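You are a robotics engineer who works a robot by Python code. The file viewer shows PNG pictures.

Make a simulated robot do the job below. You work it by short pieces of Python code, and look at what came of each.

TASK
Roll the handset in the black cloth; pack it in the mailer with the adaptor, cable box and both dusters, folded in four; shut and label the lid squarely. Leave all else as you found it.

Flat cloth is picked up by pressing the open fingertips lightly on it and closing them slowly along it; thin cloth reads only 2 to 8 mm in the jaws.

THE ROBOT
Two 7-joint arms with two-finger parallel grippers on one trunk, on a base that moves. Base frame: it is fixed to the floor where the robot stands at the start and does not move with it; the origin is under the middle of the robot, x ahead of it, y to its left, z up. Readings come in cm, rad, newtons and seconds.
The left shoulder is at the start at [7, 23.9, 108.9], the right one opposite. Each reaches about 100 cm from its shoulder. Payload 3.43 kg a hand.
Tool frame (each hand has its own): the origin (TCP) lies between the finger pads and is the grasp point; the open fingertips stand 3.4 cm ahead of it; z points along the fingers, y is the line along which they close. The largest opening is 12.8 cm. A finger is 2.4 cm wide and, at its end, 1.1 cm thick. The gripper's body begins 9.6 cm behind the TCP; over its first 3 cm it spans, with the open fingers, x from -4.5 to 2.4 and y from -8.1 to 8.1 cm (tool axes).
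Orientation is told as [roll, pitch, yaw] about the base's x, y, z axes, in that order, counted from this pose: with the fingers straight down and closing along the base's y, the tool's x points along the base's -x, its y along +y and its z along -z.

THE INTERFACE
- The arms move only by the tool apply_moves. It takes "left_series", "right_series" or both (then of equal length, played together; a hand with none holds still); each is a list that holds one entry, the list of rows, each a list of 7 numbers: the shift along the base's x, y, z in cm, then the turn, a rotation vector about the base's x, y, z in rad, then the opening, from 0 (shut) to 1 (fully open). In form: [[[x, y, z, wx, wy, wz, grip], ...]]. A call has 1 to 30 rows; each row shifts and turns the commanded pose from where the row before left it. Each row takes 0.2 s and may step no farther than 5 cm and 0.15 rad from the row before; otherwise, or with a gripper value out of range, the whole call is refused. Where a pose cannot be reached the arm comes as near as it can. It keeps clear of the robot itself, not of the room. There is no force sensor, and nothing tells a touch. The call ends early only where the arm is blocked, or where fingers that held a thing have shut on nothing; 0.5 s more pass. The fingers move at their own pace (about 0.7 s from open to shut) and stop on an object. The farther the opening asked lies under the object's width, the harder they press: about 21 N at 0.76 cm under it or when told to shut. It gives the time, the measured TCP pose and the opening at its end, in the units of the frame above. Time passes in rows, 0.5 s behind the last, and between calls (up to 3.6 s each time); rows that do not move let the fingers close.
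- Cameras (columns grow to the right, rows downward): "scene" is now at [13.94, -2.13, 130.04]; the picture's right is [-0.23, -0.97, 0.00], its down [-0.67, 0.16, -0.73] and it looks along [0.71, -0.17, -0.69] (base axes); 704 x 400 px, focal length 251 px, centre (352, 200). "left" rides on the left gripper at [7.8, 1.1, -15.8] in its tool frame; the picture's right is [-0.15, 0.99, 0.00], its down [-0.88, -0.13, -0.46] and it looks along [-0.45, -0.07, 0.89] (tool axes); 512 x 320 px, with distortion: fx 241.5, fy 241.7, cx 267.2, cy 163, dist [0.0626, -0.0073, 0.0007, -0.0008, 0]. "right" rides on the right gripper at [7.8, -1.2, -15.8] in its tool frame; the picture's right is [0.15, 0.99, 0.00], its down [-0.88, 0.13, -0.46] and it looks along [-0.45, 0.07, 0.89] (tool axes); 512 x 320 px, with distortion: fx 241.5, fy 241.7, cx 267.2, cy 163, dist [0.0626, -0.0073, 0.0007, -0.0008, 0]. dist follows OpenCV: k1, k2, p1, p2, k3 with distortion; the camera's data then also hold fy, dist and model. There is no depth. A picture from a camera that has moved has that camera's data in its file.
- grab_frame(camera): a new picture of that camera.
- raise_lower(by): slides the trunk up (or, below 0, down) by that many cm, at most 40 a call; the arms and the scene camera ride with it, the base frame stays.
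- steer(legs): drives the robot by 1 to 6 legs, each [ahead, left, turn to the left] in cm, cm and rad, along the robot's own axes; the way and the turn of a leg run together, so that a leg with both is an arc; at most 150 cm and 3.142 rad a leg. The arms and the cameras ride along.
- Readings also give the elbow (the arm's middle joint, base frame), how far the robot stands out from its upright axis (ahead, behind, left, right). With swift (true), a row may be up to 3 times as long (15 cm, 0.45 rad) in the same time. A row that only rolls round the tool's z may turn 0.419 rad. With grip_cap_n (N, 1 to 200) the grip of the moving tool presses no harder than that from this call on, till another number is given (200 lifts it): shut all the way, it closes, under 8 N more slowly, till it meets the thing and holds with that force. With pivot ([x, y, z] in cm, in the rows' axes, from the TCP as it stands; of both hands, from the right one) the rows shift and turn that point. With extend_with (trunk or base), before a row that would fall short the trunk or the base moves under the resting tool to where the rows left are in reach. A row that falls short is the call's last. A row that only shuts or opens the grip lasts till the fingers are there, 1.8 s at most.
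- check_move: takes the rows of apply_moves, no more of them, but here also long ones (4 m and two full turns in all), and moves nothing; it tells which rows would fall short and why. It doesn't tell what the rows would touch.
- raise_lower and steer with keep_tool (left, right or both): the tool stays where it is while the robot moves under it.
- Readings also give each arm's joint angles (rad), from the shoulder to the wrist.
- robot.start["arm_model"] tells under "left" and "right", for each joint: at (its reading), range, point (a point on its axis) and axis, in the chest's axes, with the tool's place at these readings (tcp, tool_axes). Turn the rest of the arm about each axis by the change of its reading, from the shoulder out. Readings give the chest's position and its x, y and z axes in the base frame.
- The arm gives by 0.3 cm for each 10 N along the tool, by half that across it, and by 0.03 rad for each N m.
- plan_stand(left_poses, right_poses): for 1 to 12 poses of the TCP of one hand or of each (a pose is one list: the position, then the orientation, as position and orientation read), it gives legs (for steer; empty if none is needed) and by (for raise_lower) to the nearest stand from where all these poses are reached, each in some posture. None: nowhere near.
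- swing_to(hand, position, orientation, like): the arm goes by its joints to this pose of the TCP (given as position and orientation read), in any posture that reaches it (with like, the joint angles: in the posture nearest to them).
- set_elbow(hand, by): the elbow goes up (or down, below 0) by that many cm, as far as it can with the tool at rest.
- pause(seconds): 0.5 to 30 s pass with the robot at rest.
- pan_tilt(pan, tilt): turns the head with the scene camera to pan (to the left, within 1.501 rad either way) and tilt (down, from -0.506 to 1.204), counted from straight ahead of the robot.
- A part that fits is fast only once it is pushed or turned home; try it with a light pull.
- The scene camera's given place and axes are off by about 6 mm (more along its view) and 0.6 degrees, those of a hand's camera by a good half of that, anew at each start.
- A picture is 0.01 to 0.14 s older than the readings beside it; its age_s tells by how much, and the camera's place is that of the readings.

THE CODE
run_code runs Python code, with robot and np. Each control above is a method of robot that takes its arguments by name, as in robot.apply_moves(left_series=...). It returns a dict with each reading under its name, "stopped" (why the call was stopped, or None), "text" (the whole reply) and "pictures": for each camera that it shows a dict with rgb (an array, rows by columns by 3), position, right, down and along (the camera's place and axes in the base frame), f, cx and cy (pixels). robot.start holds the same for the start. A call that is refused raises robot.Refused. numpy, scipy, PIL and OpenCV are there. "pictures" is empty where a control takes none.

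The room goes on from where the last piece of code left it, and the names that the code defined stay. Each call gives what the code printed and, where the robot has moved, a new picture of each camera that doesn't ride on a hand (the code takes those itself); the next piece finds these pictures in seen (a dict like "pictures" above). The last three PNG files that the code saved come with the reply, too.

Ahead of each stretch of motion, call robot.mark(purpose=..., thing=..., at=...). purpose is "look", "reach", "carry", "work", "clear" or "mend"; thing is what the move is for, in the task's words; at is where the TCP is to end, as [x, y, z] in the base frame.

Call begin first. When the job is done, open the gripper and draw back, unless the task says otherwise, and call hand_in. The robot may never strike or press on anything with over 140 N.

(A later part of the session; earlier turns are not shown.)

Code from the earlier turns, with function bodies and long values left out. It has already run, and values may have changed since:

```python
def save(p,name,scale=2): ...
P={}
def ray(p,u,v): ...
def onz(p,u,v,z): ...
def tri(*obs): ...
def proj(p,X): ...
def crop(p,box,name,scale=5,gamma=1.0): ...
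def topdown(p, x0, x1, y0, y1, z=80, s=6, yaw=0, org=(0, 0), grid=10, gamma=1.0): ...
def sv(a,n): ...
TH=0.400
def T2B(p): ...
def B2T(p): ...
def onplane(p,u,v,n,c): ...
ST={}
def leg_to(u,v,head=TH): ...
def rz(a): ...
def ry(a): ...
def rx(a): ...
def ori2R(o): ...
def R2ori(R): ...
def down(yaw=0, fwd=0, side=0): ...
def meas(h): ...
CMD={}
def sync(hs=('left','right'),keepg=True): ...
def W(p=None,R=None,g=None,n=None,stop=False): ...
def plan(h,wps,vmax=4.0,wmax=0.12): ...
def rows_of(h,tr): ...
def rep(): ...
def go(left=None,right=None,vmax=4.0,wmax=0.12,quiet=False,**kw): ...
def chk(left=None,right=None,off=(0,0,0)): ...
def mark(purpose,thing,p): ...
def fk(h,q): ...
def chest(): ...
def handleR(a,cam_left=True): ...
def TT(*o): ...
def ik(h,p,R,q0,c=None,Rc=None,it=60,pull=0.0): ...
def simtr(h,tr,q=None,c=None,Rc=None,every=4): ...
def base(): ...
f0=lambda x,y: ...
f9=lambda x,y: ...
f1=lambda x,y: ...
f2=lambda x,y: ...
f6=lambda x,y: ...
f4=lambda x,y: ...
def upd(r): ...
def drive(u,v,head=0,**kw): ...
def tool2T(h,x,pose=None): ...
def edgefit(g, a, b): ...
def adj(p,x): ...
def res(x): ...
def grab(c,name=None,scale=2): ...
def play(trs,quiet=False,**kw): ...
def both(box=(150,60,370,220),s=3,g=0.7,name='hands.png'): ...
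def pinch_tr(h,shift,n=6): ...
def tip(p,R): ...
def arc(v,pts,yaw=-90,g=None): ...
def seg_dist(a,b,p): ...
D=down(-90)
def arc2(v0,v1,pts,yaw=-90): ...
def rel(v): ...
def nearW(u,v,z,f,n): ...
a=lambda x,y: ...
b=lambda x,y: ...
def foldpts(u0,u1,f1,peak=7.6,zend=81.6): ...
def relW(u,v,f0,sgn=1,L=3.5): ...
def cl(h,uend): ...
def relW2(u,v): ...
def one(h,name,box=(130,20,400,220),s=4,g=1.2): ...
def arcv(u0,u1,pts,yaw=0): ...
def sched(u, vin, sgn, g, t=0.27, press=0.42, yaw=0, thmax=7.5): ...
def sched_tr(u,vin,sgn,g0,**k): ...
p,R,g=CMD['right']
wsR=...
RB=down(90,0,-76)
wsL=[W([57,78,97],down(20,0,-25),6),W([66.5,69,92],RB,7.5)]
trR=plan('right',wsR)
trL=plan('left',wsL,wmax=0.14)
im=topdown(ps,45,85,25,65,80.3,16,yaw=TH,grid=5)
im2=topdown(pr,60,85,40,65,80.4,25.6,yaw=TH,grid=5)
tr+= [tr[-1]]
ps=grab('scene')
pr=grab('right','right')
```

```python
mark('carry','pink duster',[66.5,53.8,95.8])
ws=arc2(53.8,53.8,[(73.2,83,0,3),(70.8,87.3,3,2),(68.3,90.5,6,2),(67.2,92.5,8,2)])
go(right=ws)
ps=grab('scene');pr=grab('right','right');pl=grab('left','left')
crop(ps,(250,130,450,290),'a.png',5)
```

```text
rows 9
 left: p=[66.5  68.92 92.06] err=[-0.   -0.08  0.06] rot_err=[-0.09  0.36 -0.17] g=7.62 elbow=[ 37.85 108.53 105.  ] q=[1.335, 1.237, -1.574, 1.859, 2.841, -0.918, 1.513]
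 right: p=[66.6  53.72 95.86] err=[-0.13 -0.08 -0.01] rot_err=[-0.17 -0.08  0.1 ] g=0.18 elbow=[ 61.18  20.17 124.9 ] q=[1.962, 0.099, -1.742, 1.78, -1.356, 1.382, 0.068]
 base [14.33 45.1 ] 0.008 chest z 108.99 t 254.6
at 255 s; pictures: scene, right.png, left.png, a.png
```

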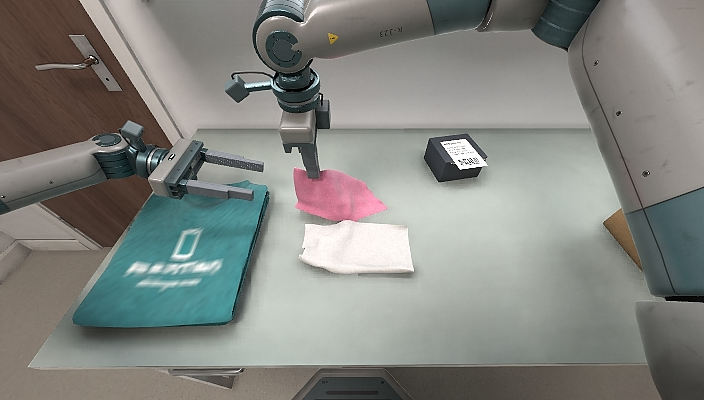

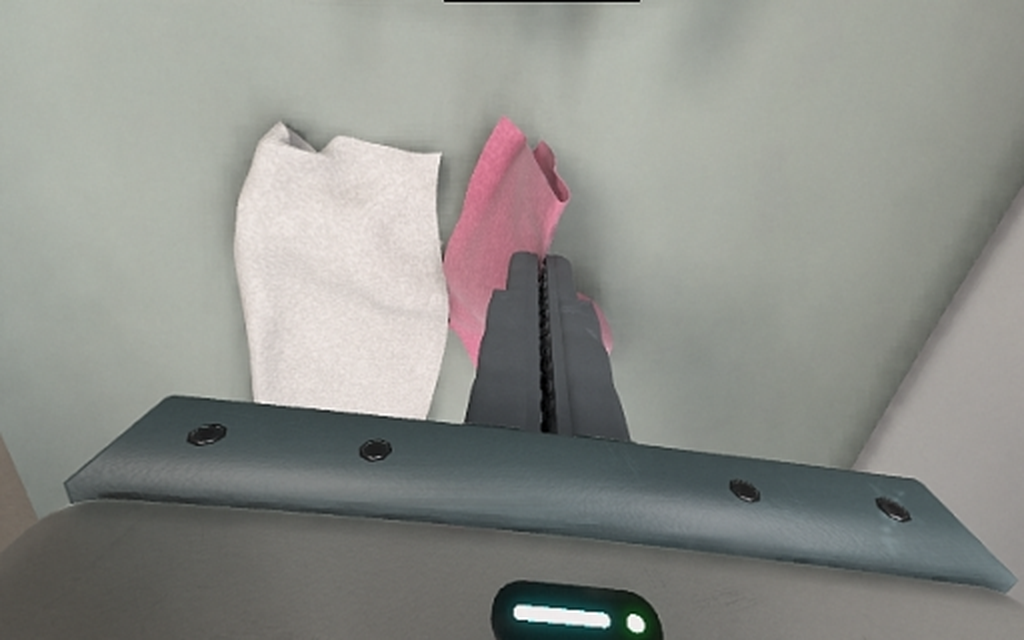

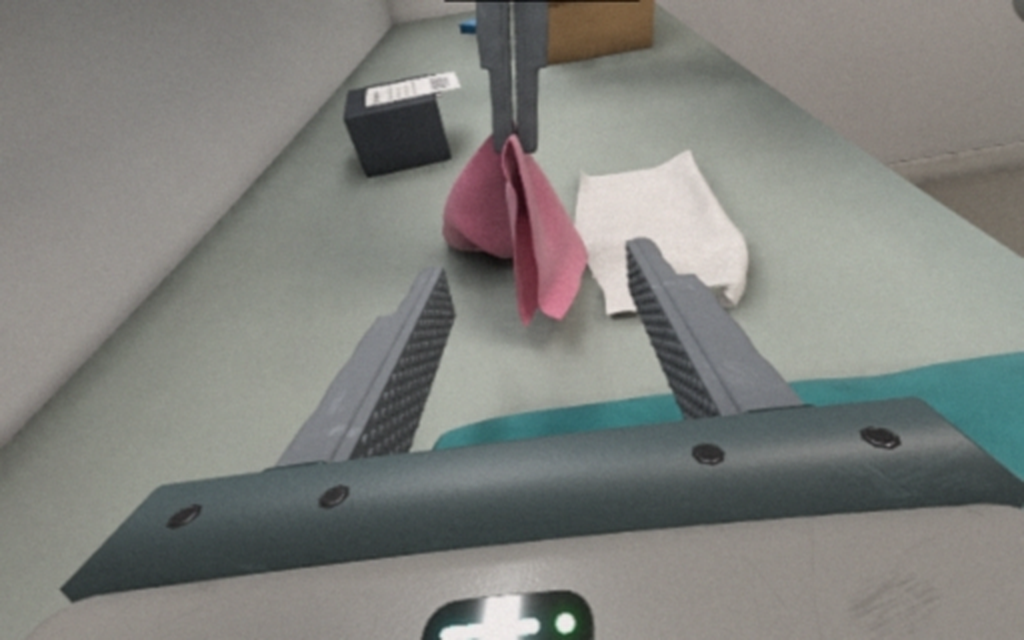

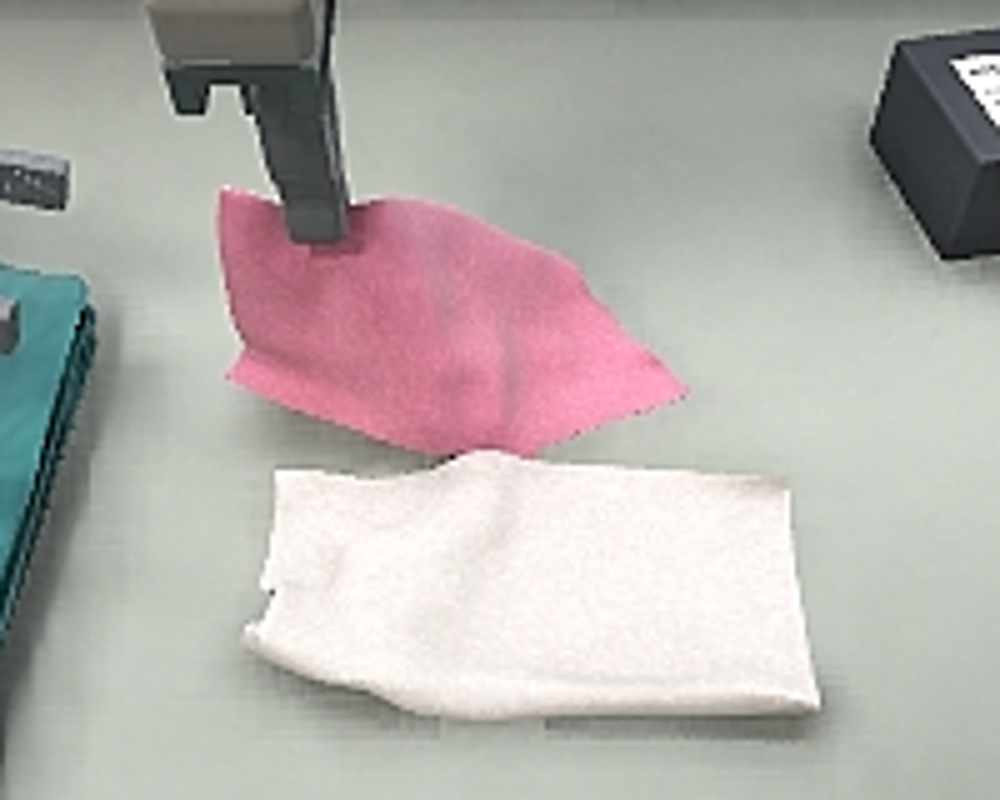

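```python
def T3(*obs):
    r=tri([(p,x,y) for p,x,y in obs]) ; return r
```

```text
at 255 s; pictures: none, as the robot has not moved
```

```python
print('spine',TT((pr,284,100),(pl,256,68.5),(ps,250+222/5,130+188/5)))
print('L2',TT((pr,252.5,58.5),(pl,279,160),(ps,250+226/5,130+378/5)))
print('L1',TT((pr,272.5,70.5),(pl,263.5,161.5)))
crop(pl,(200,40,320,180),'a.png',6); crop(pr,(210,40,320,160),'b.png',6)
```

```text
spine (array([67.24, 57.52, 94.41]), array([0.42, 0.34, 0.21]))
L2 (array([66.08, 59.05, 83.2 ]), array([0.17, 0.25, 0.26]))
L1 (array([68.27, 58.26, 82.59]), array([0.33, 0.33]))
at 255 s; pictures: a.png, b.png
```

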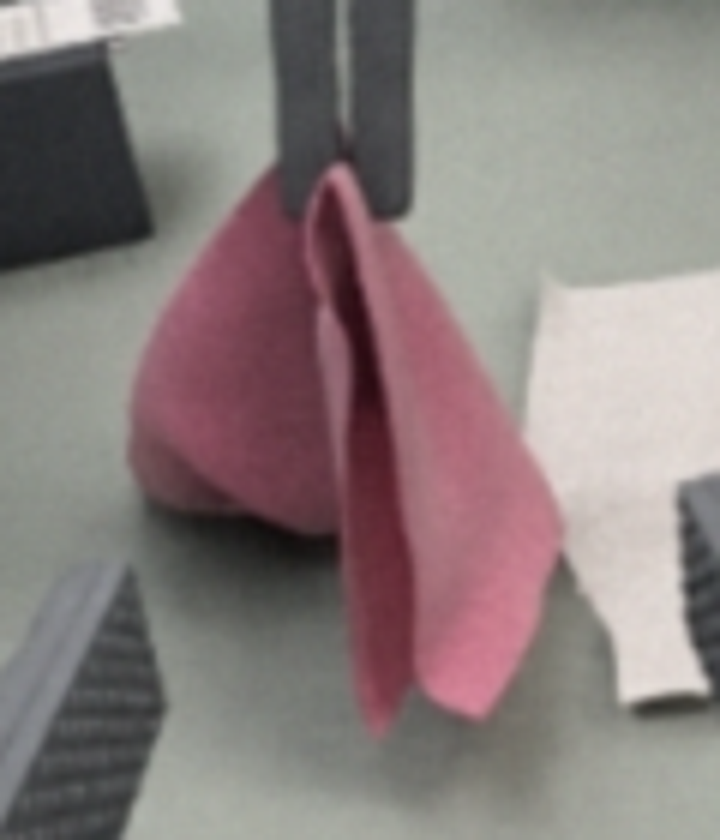

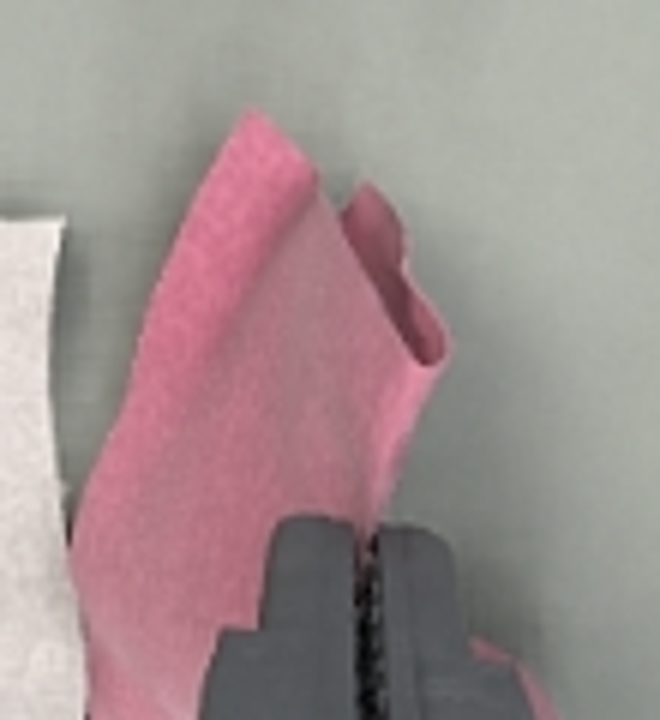

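```python
RB=down(90,0,-82)
mark('reach','pink duster',[67.25,58.6,88.7])
go(left=[W([67.1,63.5,89.6],down(90,0,-80),7,3),W([67.25,58.6,88.7],RB,6,4,stop=True),W(None,None,0,5),W(None,None,0,2)])
ps=grab('scene');pr=grab('right','right');pl=grab('left','left')
crop(ps,(230,130,430,290),'a.png',5)
```

```text
rows 14
 left: p=[67.29 58.48 88.76] err=[ 0.04 -0.12  0.06] rot_err=[ 0.18  0.03 -0.33] g=0.22 elbow=[ 41.98 104.18  95.3 ] q=[0.935, 1.025, -1.178, 1.902, 2.635, -0.756, 1.644]
 right: p=[66.63 53.71 95.88] err=[-0.1  -0.09  0.01] rot_err=[-0.17 -0.02  0.1 ] g=0.18 elbow=[ 61.22  20.26 124.9 ] q=[1.963, 0.098, -1.74, 1.778, -1.354, 1.384, 0.068]
 base [14.33 45.1 ] 0.008 chest z 108.98 t 258.7
at 259 s; pictures: scene, right.png, left.png, a.png
```

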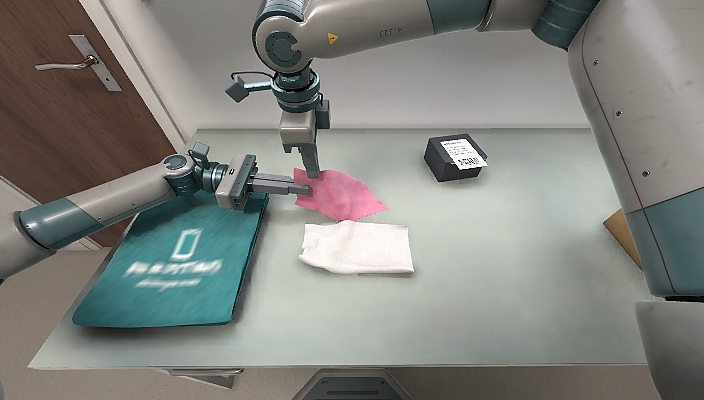

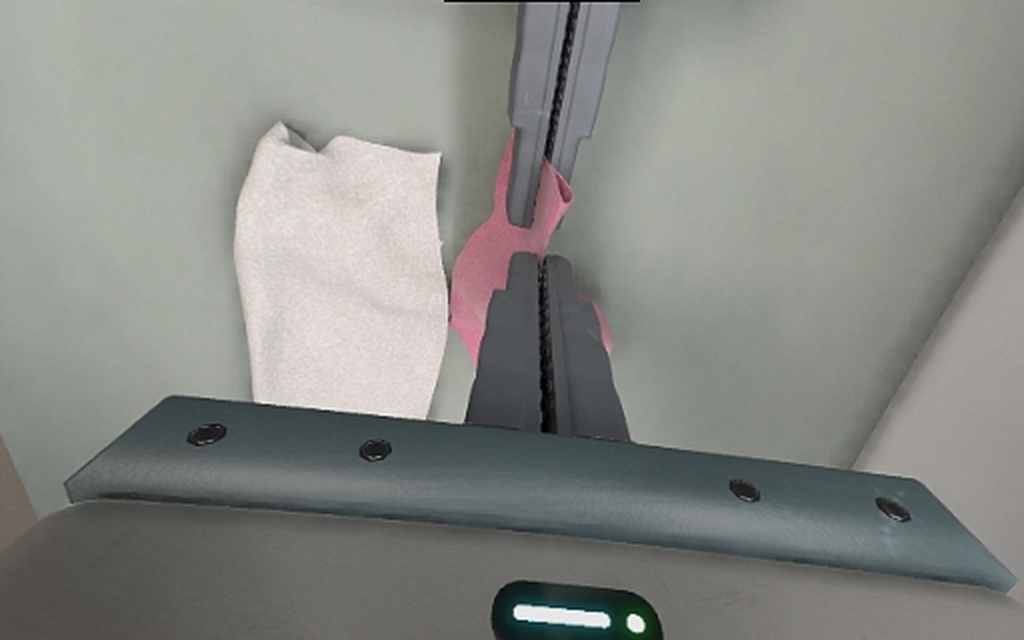

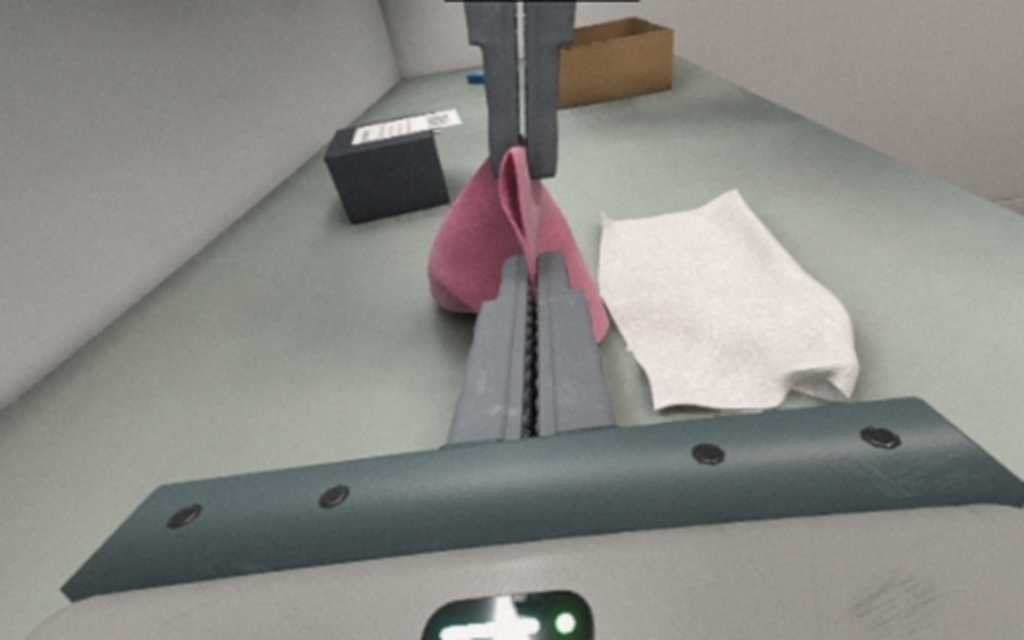

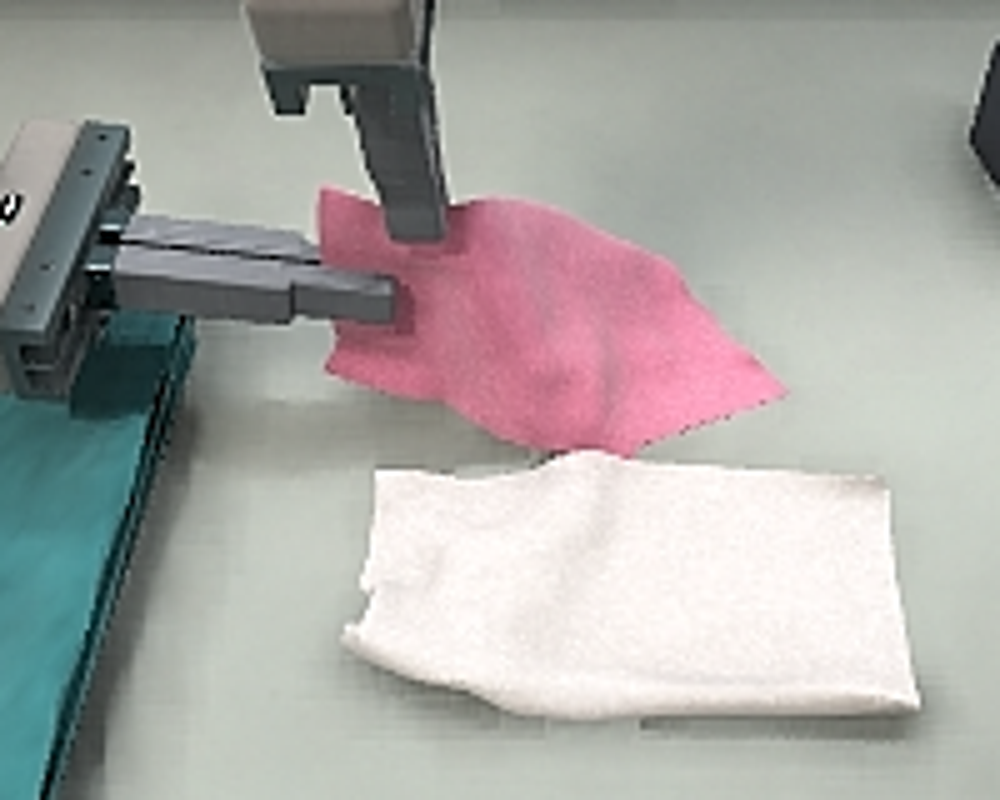

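```python
p,R,g=CMD['right']
wsR=[W(None,None,2.6,2),W([66,52.5,99.5],None,3.5,2),W([60,35,102],down(-95,5,5),6),W([50,0,101],down(-120,0,0),9.5)]
wsL=[W(None,None,None,6),W([66.3,56,96],down(90,0,-58)),W([63,53,106],down(60,0,-28)),W([52,54,114],down(0,12,-12))]
trR=plan('right',wsR);trL=plan('left',wsL)
print(len(trR),len(trL))
qR=simtr('right',trR);print();qL=simtr('left',trL)
```

```text
21 30
0 [66.73 53.8  95.87] [ 1.96  0.1  -1.74  1.77 -1.36  1.38  0.06] 0.0 0.0 el [ 61.32  20.49 124.66] wr [ 63.45  53.8  119.23]
4 [ 65.34  50.96 100.21] [ 2.02  0.17 -1.7   1.83 -1.29  1.42  0.05] 0.0 0.0 el [ 60.01  17.31 127.23] wr [ 62.13  50.87 123.58]
8 [ 61.04  38.27 101.92] [ 2.06  0.52 -1.66  2.13 -1.23  1.41  0.08] 0.0 0.0 el [ 55.71   3.03 126.97] wr [ 58.74  36.67 125.35]
12 [ 56.82  24.37 101.83] [ 2.11  0.89 -1.68  2.31 -1.17  1.5   0.04] 0.0 0.0 el [ 46.8   -9.77 123.85] wr [ 55.23  22.95 125.33]
16 [ 52.56   9.26 101.34] [ 2.18  1.29 -1.72  2.34 -1.16  1.73 -0.09] 0.0 0.0 el [ 33.84 -18.78 117.23] wr [ 51.89   8.76 124.92]
20 [ 50.   0. 101.] [ 2.23  1.5  -1.74  2.27 -1.21  1.91 -0.22] 0.0 0.0 el [ 26.47 -21.03 112.44] wr [ 50.01  -0.01 124.59]

0 [67.25 58.6  88.7 ] [ 0.92  1.02 -1.16  1.89  2.63 -0.76  1.65] 0.0 0.0 el [ 41.96 104.25  94.76] wr [67.24 81.97 91.99]
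4 [67.25 58.6  88.7 ] [ 0.92  1.02 -1.16  1.89  2.63 -0.76  1.65] 0.0 0.0 el [ 41.96 104.25  94.76] wr [67.24 81.97 91.99]
8 [66.82 57.23 92.45] [ 1.2   1.04 -1.32  2.    2.38 -0.72  2.02] 0.0 0.0 el [ 44.34 104.68 100.76] wr [ 66.81  79.42 100.51]
12 [65.71 55.03 98.74] [ 1.59  0.94 -1.46  2.07  2.11 -0.9   2.42] 0.0 0.0 el [ 49.04 102.15 109.8 ] wr [ 66.3   73.33 113.64]
16 [ 64.06  53.3  103.9 ] [ 1.8   0.8  -1.46  2.06  2.05 -1.15  2.43] 0.0 0.0 el [ 52.45  97.93 116.61] wr [ 64.68  67.08 123.05]
20 [ 61.37  53.08 107.88] [ 1.94  0.71 -1.43  2.08  2.05 -1.34  2.27] 0.0 0.0 el [ 53.46  94.77 121.8 ] wr [ 60.99  62.7  129.43]
24 [ 56.49  53.53 111.38] [ 2.04  0.65 -1.35  2.17  2.06 -1.48  2.  ] 0.0 0.0 el [ 52.97  92.94 125.85] wr [ 54.14  60.13 133.92]
28 [ 52.46  53.95 113.71] [ 2.12  0.62 -1.27  2.26  2.09 -1.55  1.82] 0.0 0.0 el [ 52.11  91.63 128.95] wr [ 47.85  58.91 136.32]
29 [ 52.  54. 114.] [ 2.13  0.61 -1.25  2.26  2.09 -1.56  1.79] 0.0 0.0 el [ 51.99  91.46 129.32] wr [ 47.09  58.81 136.58]
at 259 s; pictures: none, as the robot has not moved
```

```python
wsR[-1]=W([51,1,98],down(-120,10,-10),9.5)
trR=plan('right',wsR);qR=simtr('right',trR,every=30)
c0,Rc=chest(); off=np.array([-0.33,-61.1,0]); c1=c0+off
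def tr_from(h,p0,R0_,g0,ws):
    old=CMD[h];CMD[h]=[np.array(p0,float),R0_,g0]
    try: return plan(h,ws)
    finally: CMD[h]=old
def TW(u,v,z,yaw,f,s,g=None,n=None,stop=False):
    R=down(yaw,f,s);return W(tip([u,v,z],R),R,g,n,stop)
ws=[TW(54.5,-24,112,0,0,-12),TW(54.5,-26.5,104,0,0,-5),TW(54.5,-38.5,93,0,0,0),TW(54.5,-29.3,83.8,0,0,-33)]
t=tr_from('left',np.array([52,54,114.])+off,down(0,12,-12),0,ws);simtr('left',t,qL,c1,Rc,3)
print()
ws=[TW(72,-58,92,-134,0,0),TW(77.65,-56.35,80.5,-134,0,0),TW(70,-60,92,-120,0,0),TW(55,-55,93,-60,5,0),TW(56,-30,93,0,10,0),TW(59.9,-27.5,80.8,0,10,0)]
t=tr_from('right',wsR[-1]['p']+off,wsR[-1]['R'],9,ws);simtr('right',t,qR,c1,Rc,4)
```

```text
0 [66.73 53.8  95.87] [ 1.96  0.1  -1.74  1.77 -1.36  1.38  0.06] 0.0 0.0 el [ 61.32  20.49 124.66] wr [ 63.45  53.8  119.23]
20 [51.  1. 98.] [ 2.22  1.49 -1.8   2.47 -1.46  1.83 -0.11] 0.0 0.0 el [ 26.96 -20.96 112.5 ] wr [ 46.91   5.03 120.89]
0 [ 52.13  -9.49 114.21] [ 2.13  0.55 -1.27  2.21  2.09 -1.55  1.8 ] 0.0 0.0 el [ 52.88  28.02 129.84] wr [ 47.85  -4.66 136.92]
3 [ 54.25 -20.93 115.21] [ 2.1   0.27 -1.32  1.92  2.11 -1.54  1.76] 0.0 0.0 el [ 56.95  16.75 130.82] wr [ 53.18 -16.02 138.27]
6 [ 54.5  -25.17 110.52] [ 2.06  0.14 -1.4   1.85  2.08 -1.54  1.78] 0.0 0.0 el [ 58.58  10.96 129.5 ] wr [ 54.5  -22.31 133.95]
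9 [ 54.5  -31.5  102.68] [ 1.99 -0.05 -1.51  1.77  1.97 -1.48  1.82] 0.0 0.0 el [ 59.87   3.12 126.38] wr [ 54.5  -30.26 126.25]
12 [ 54.5 -38.5  96.4] [ 1.92 -0.24 -1.6   1.59  1.91 -1.45  1.81] 0.0 0.0 el [ 59.3   -5.15 122.88] wr [ 54.5  -38.49 120.  ]
15 [ 54.5  -33.39  90.48] [ 1.79  0.01 -1.66  1.96  1.64 -1.14  1.95] 0.0 0.0 el [ 62.86   5.72 118.02] wr [ 54.5  -26.68 113.11]
18 [ 54.5  -27.45  86.65] [ 1.63  0.3  -1.72  2.22  1.3  -0.9   2.01] 0.0 0.0 el [ 62.77  17.87 111.05] wr [ 54.5  -14.59 106.44]

0 [ 52.63 -59.93  97.82] [ 2.2   1.45 -1.82  2.41 -1.46  1.8  -0.1 ] 0.0 0.0 el [ 28.1  -81.76 113.33] wr [ 49.   -56.26 120.84]
4 [ 66.42 -58.72  96.57] [ 2.06  1.17 -1.89  1.92 -1.39  1.63 -0.12] 0.0 0.0 el [ 38.62 -77.89 117.34] wr [ 65.8  -57.95 120.14]
8 [ 75.76 -57.    89.3 ] [ 1.88  0.98 -1.92  1.63 -1.41  1.46 -0.19] 0.0 0.0 el [ 46.42 -73.53 115.95] wr [ 75.76 -57.   112.89]
12 [ 75.69 -57.63  87.85] [ 1.85  0.99 -1.93  1.63 -1.42  1.44 -0.26] 0.0 0.0 el [ 46.23 -73.79 115.3 ] wr [ 75.69 -57.64 111.44]
16 [ 68.33 -59.93  95.6 ] [ 2.02  1.16 -1.89  1.83 -1.38  1.62 -0.47] 0.0 0.0 el [ 39.48 -77.57 116.93] wr [ 68.21 -59.87 119.19]
20 [ 60.44 -58.54  96.16] [ 2.08  1.3  -1.85  2.11 -1.39  1.66 -0.72] 0.0 0.0 el [ 34.02 -80.05 115.37] wr [ 59.52 -58.27 119.73]
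24 [ 54.99 -55.81  96.38] [ 2.11  1.37 -1.81  2.32 -1.36  1.67 -1.04] 0.0 0.0 el [ 31.31 -80.96 114.44] wr [ 53.14 -55.71 119.9 ]
28 [ 54.76 -48.96  96.38] [ 2.09  1.22 -1.79  2.42 -1.37  1.58 -1.29] 0.0 0.0 el [ 36.66 -78.74 117.31] wr [ 51.98 -48.7  119.81]
32 [ 55.04 -36.23  96.37] [ 2.05  0.85 -1.74  2.48 -1.39  1.46 -1.38] 0.0 0.0 el [ 48.5  -69.66 122.66] wr [ 51.24 -36.08 119.66]
36 [ 56.05 -29.13  94.61] [ 1.99  0.64 -1.74  2.43 -1.46  1.41 -1.37] 0.0 0.0 el [ 54.45 -62.38 123.43] wr [ 51.96 -29.12 117.84]
39 [ 59.31 -27.5   84.15] [ 1.78  0.57 -1.88  2.35 -1.75  1.34 -1.34] 0.0 0.0 el [ 58.09 -60.03 116.17] wr [ 55.22 -27.5  107.38]
at 259 s; pictures: none, as the robot has not moved
```

```python
mark('carry','pink duster',[52,54,114])
wsR=[W(None,None,2.6,2),W([66,52.5,99.5],None,3.5,2),W([60,35,102],down(-95,5,5),6),W([51,2,98],down(-120,10,-8),9.5)]
go(left=wsL,right=wsR)
ps=grab('scene');pr=grab('right','right');pl=grab('left','left')
crop(ps,(170,60,430,320),'a.png',4)
```

```text
rows 30
 left: p=[ 51.97  53.93 114.05] err=[-0.03 -0.07  0.05] rot_err=[0.22 0.11 0.21] g=0.22 elbow=[ 52.04  91.24 129.1 ] q=[2.119, 0.613, -1.229, 2.267, 2.096, -1.581, 1.806]
 right: p=[50.91  1.9  98.03] err=[-0.09 -0.1   0.03] rot_err=[-0.19 -0.06 -0.11] g=9.48 elbow=[ 27.3 -21.2 112.4] q=[2.164, 1.484, -1.719, 2.48, -1.417, 1.822, -0.077]
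 base [14.33 45.1 ] 0.008 chest z 108.89 t 266.4
at 268 s; pictures: scene, right.png, left.png, a.png
```

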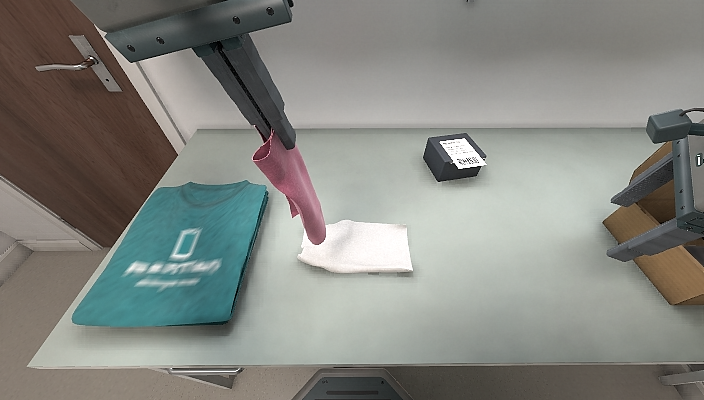

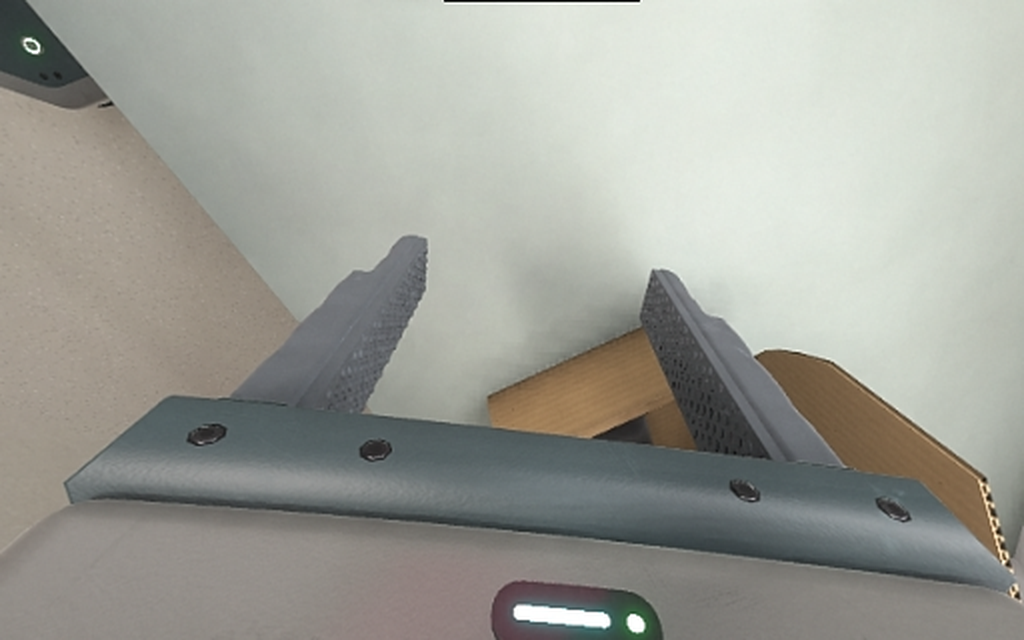

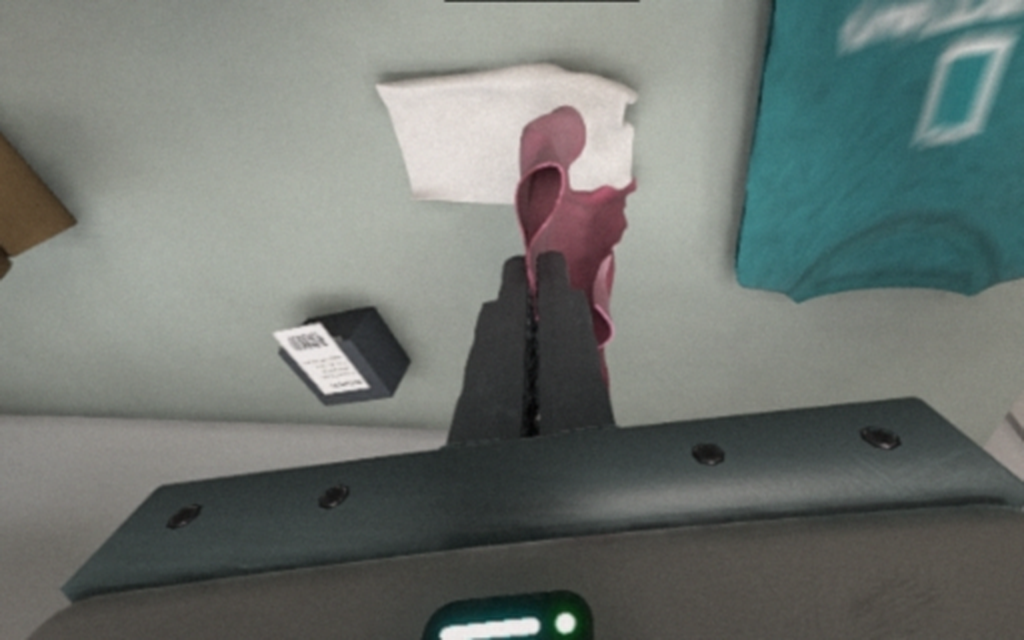

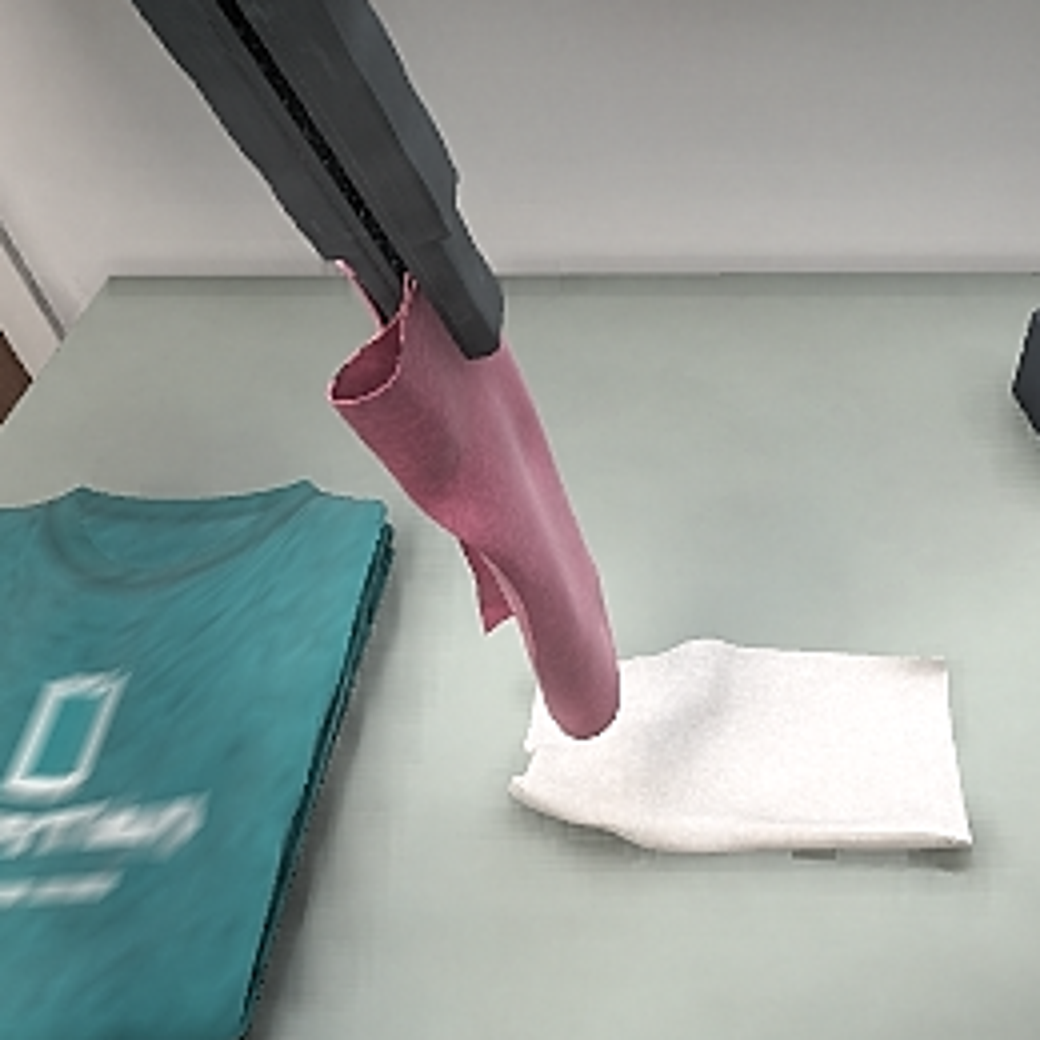

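```python
print('spine bottom',TT((ps,315,244.5),(pl,282,53.5)))
print('L2 corner',TT((ps,291.75,218.25),(pl,317.5,90)))
print('spine top',TT((ps,170+335/4,60+398/4),(pl,276,83)))
crop(pl,(230,30,350,210),'a.png',6,0.8)
```

```text
spine bottom (array([51.83, 51.79, 89.29]), array([0.08, 0.08]))
L2 corner (array([57.98, 57.  , 89.12]), array([0.1, 0.1]))
spine top (array([ 47.04,  54.91, 112.88]), array([0.04, 0.04]))
at 268 s; pictures: a.png
```

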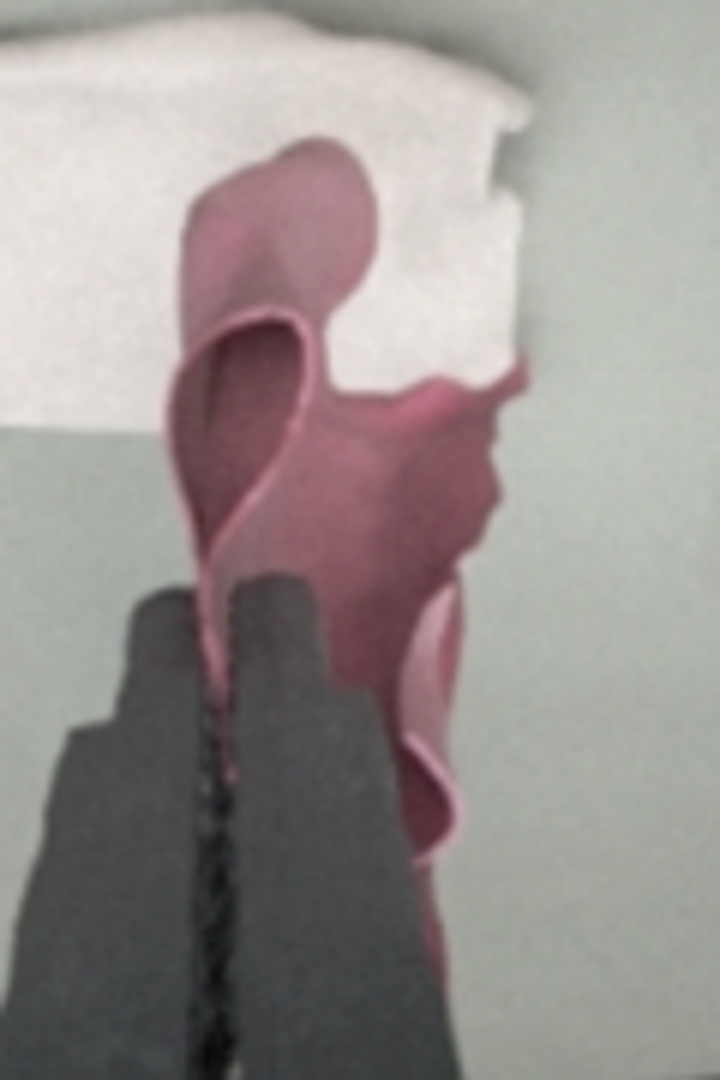

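```python
mark('carry','pink duster',[51.7,-1.6,114])
drive(14,-10.5)
ps=grab('scene','scene');pr=grab('right','right');pl=grab('left','left')
```

```text
drive None []
 left: p=[ 51.45  -2.2  114.06] err=[0. 0. 0.] rot_err=[0. 0. 0.] g=0.22 elbow=[ 51.5   35.01 129.  ] q=[2.119, 0.614, -1.227, 2.269, 2.098, -1.583, 1.806]
 right: p=[ 50.41 -54.21  98.15] err=[0. 0. 0.] rot_err=[0. 0. 0.] g=9.48 elbow=[ 26.98 -77.42 112.5 ] q=[2.166, 1.48, -1.717, 2.48, -1.414, 1.822, -0.072]
 base [ 13.52 -10.97] -0.003 chest z 108.89 t 271.4
at 274 s; pictures: scene, scene.png, right.png, left.png
```

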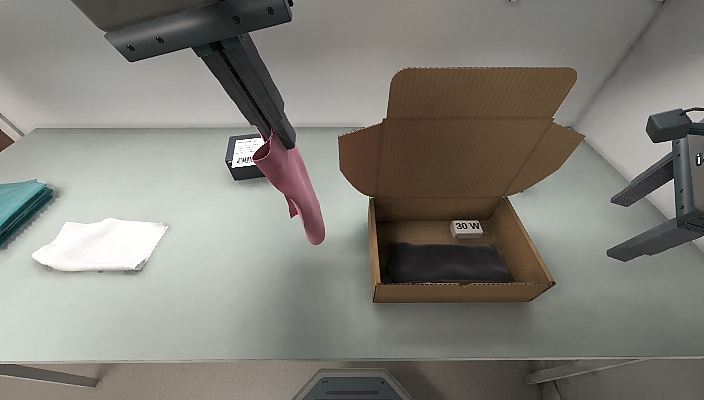

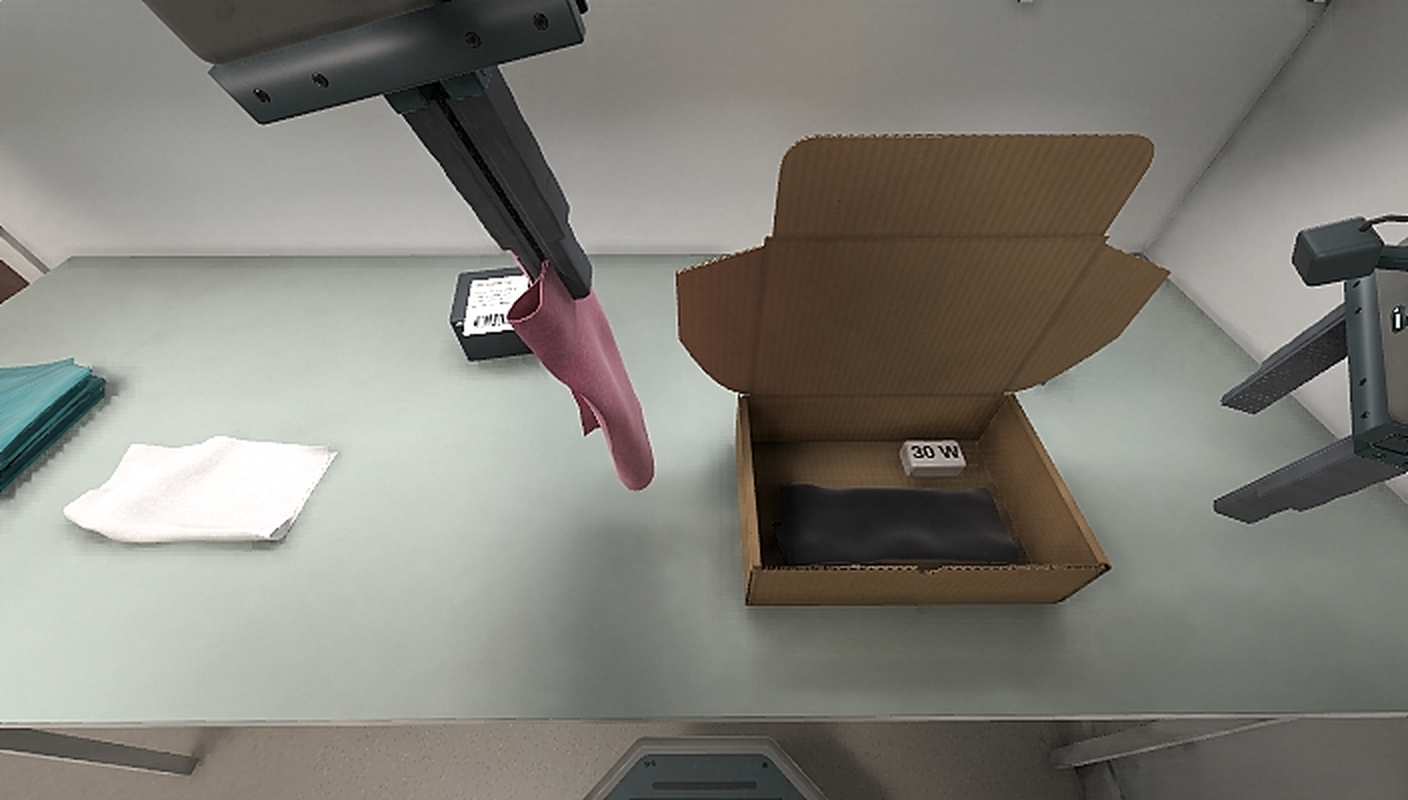

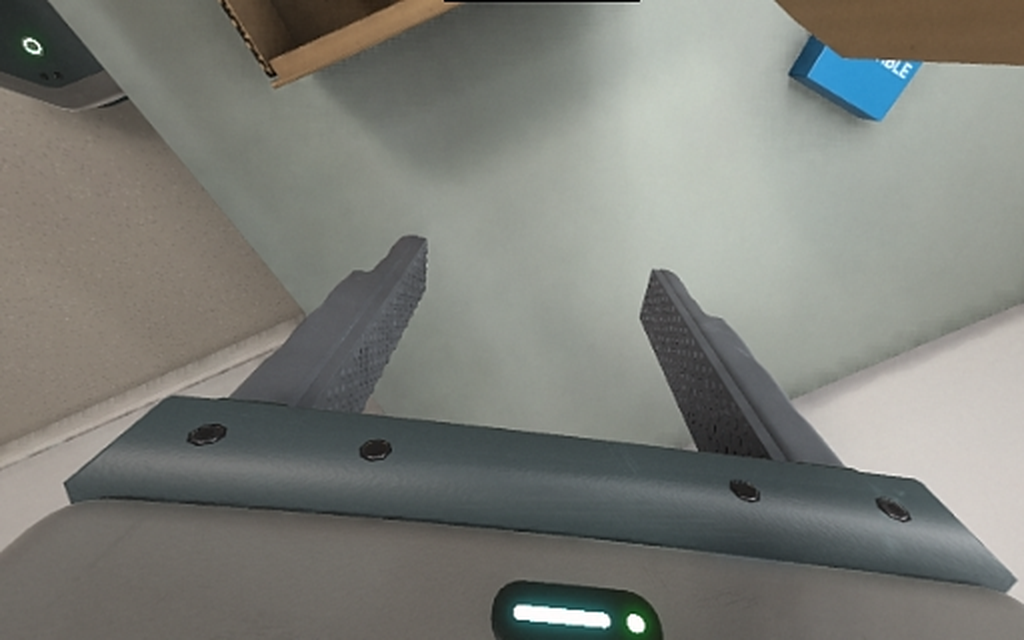

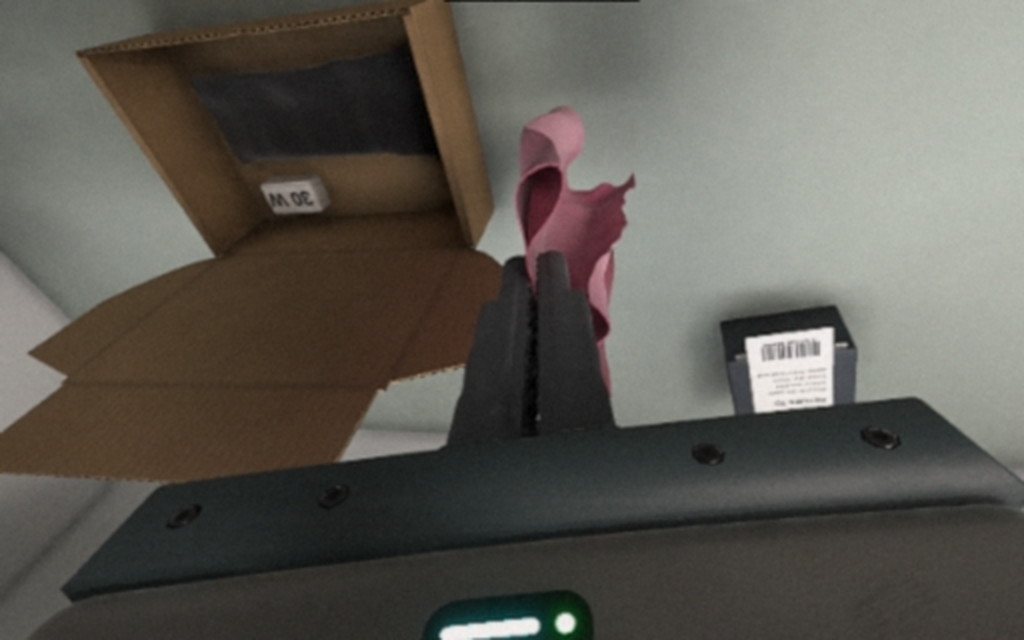

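```python
RP=rz(-134)@down(0,10,0)
pre=tip([77.65,-56.35,80.55],RP)-5*RP[:,2]
ws=[W([62,-59,97.5],down(-125,3,-5),10.5),W([73,-58.5,94.5],rz(-132)@down(0,6,0),10.5),W(pre,RP,10.5)]
tr=plan('right',ws);simtr('right',tr,every=3)
mark('reach','cable box',pre)
play({'right':tr})
pr=grab('right','right');ps=grab('scene')
sv(topdown(pr,68,88,-66,-46,81.8,36,yaw=TH,grid=2),'a.png')
```

```text
0 [ 52.42 -55.26  98.06] [ 2.14  1.46 -1.74  2.39 -1.44  1.81 -0.12] 0.0 0.0 el [ 27.69 -77.21 112.82] wr [ 48.81 -52.15 121.16]
3 [ 62.  -59.   97.5] [ 2.07  1.32 -1.82  2.01 -1.46  1.75 -0.29] 0.0 0.0 el [ 33.25 -75.65 114.89] wr [ 60.77 -56.95 120.97]
6 [ 70.56 -58.71  95.54] [ 1.97  1.1  -1.86  1.68 -1.43  1.7  -0.31] 0.0 0.0 el [ 41.38 -71.82 116.77] wr [ 71.6  -56.81 119.02]
9 [ 77.44 -56.22  90.3 ] [ 1.85  0.9  -1.9   1.43 -1.43  1.64 -0.32] 0.0 0.0 el [ 48.93 -66.6  115.86] wr [ 80.03 -53.51 113.59]
10 [ 78.66 -55.3   88.82] [ 1.82  0.86 -1.91  1.38 -1.44  1.62 -0.31] 0.0 0.0 el [ 50.44 -65.3  115.31] wr [ 81.51 -52.36 112.05]
rows 11
 left: p=[ 51.41  -2.39 114.09] err=[-0.05 -0.19  0.03] rot_err=[ 0.06 -0.11  0.01] g=0.22 elbow=[ 51.55  34.88 129.2 ] q=[2.124, 0.611, -1.227, 2.269, 2.101, -1.581, 1.812]
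 right: p=[ 78.66 -55.36  88.78] err=[-0.   -0.06 -0.04] rot_err=[-0.22  0.06  0.01] g=10.58 elbow=[ 50.26 -65.76 115.1 ] q=[1.81, 0.867, -1.881, 1.407, -1.452, 1.639, -0.295]
 base [ 13.52 -10.97] -0.003 chest z 108.86 t 277.4
at 277 s; pictures: scene, right.png, a.png
```

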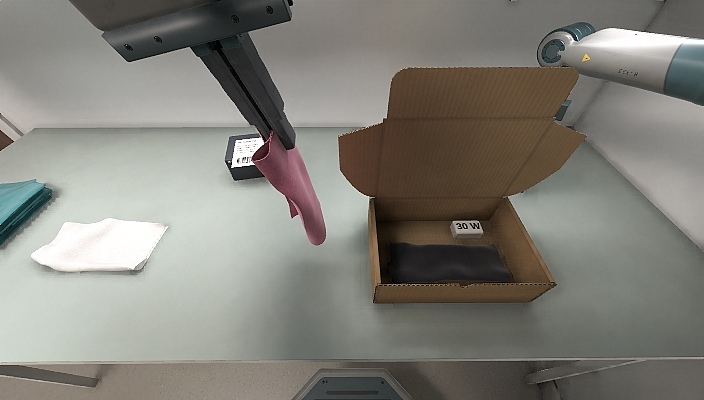

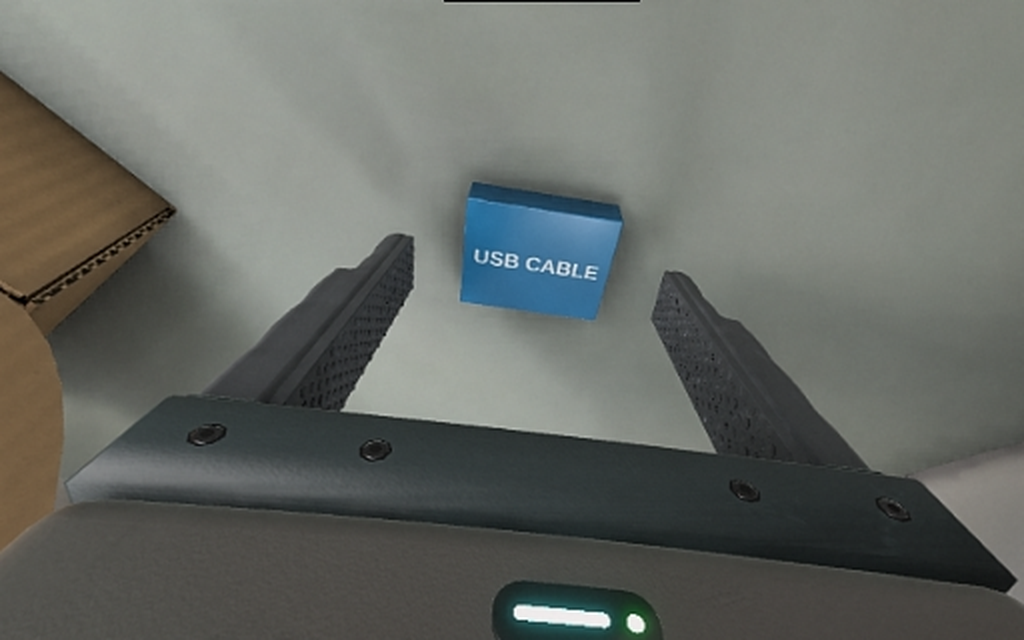

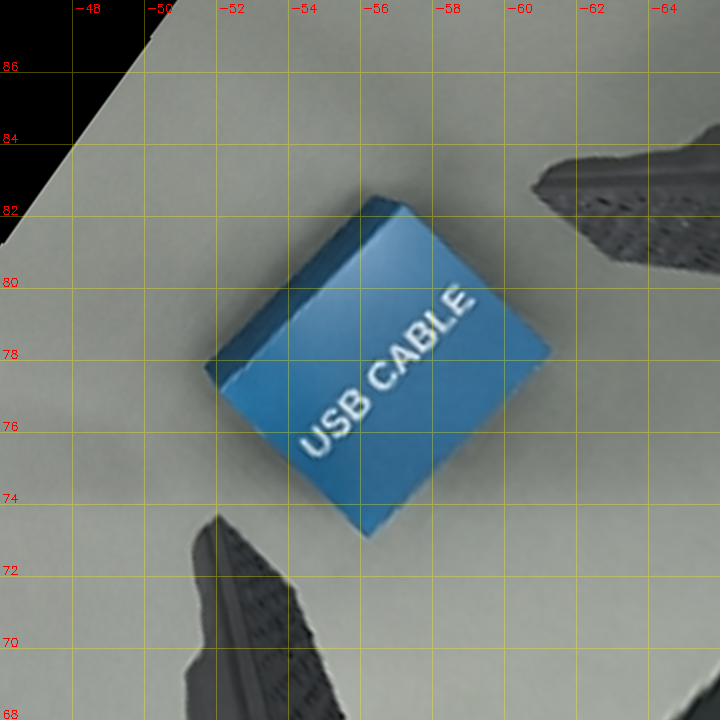

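```python
g0=tip([77.7,-56.7,80.55],RP)
mark('reach','cable box',g0)
go(right=[W(g0,RP,9.3,4,stop=True),W(None,None,5.8,3),W(None,None,5.8,1)])
assert 6.5<ST['right_opening']<7.5
RQ=down(0,10,0)
def TY(u,v,z,yaw,n=None,g=None,t=10):
    R=rz(yaw)@down(0,t,0);return W(tip([u,v,z],R),R,g,n)
ws=[TY(76,-57.8,87,-130),TY(67,-60,92.5,-105),TY(57,-58,93.5,-72),TY(54.5,-46,93.3,-35),TY(56.5,-32,92,-6),TY(58.8,-27.5,87,0)]
tr=plan('right',ws,wmax=0.14);simtr('right',tr,every=3)
mark('carry','cable box',ws[-1]['p'])
play({'right':tr})
pr=grab('right','right');ps=grab('scene')
sv(np.hstack([topdown(ps,42,68,-47,-13,80.3,20,yaw=TH,grid=2,gamma=0.7),topdown(pr,42,68,-47,-13,80.3,20,yaw=TH,grid=2,gamma=0.7)]),'a.png')
```

```text
rows 8
 left: p=[ 51.44  -2.37 114.07] err=[-0.02 -0.17  0.01] rot_err=[0.06 0.   0.01] g=0.22 elbow=[ 51.55  34.88 129.2 ] q=[2.122, 0.611, -1.227, 2.269, 2.101, -1.583, 1.81]
 right: p=[ 78.1  -56.35  83.83] err=[-0.01 -0.08 -0.07] rot_err=[-0.01 -0.3   0.14] g=7.32 elbow=[ 49.72 -66.51 112.7 ] q=[1.737, 0.895, -1.888, 1.426, -1.496, 1.56, -0.295]
 base [ 13.52 -10.97] -0.003 chest z 108.86 t 279.9
0 [ 77.75 -56.53  85.62] [ 1.76  0.9  -1.88  1.42 -1.48  1.59 -0.32] 0.0 0.0 el [ 49.66 -66.56 113.32] wr [ 80.56 -53.56 108.86]
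3 [ 74.84 -57.91  92.09] [ 1.87  0.97 -1.86  1.53 -1.47  1.7  -0.42] 0.0 0.0 el [ 46.54 -68.72 115.92] wr [ 77.27 -54.61 115.33]
6 [ 67.15 -59.43  95.85] [ 2.    1.16 -1.85  1.82 -1.49  1.77 -0.68] 0.0 0.0 el [ 39.45 -73.04 116.34] wr [ 68.22 -55.48 119.08]
9 [ 59.97 -58.61  96.67] [ 2.08  1.31 -1.85  2.09 -1.49  1.8  -0.9 ] 0.0 0.0 el [ 33.61 -75.6  115.08] wr [ 59.63 -54.53 119.9 ]
12 [ 56.07 -56.43  96.84] [ 2.13  1.37 -1.85  2.26 -1.47  1.79 -1.14] 0.0 0.0 el [ 31.   -76.45 114.31] wr [ 54.39 -52.71 120.07]
15 [ 54.4  -50.47  96.75] [ 2.14  1.31 -1.83  2.39 -1.42  1.72 -1.26] 0.0 0.0 el [ 33.24 -75.58 115.93] wr [ 51.62 -47.48 119.99]
18 [ 54.13 -43.06  96.55] [ 2.12  1.15 -1.8   2.48 -1.4   1.6  -1.34] 0.0 0.0 el [ 38.74 -72.78 118.92] wr [ 50.55 -41.1  119.78]
21 [ 55.38 -34.2   95.78] [ 2.05  0.91 -1.77  2.48 -1.42  1.48 -1.43] 0.0 0.0 el [ 46.65 -66.87 121.73] wr [ 51.36 -33.49 119.01]
24 [ 57.63 -28.43  91.76] [ 1.94  0.74 -1.8   2.43 -1.54  1.41 -1.46] 0.0 0.0 el [ 52.43 -61.7  120.47] wr [ 53.54 -28.34 114.99]
25 [ 58.21 -27.5   90.35] [ 1.91  0.72 -1.81  2.41 -1.58  1.39 -1.46] 0.0 0.0 el [ 53.48 -60.76 119.65] wr [ 54.12 -27.5  113.58]
rows 26
 left: p=[ 51.45  -2.31 114.06] err=[-0.   -0.11  0.  ] rot_err=[0.06 0.   0.01] g=0.22 elbow=[ 51.55  34.88 129.2 ] q=[2.122, 0.611, -1.227, 2.269, 2.1, -1.581, 1.81]
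 right: p=[ 58.18 -27.55  90.26] err=[-0.03 -0.05 -0.09] rot_err=[ 0.11  0.09 -0.21] g=7.32 elbow=[ 53.77 -61.06 118.1 ] q=[1.859, 0.726, -1.744, 2.423, -1.59, 1.442, -1.447]
 base [ 13.52 -10.97] -0.003 chest z 108.89 t 286.1
at 286 s; pictures: scene, right.png, a.png
```

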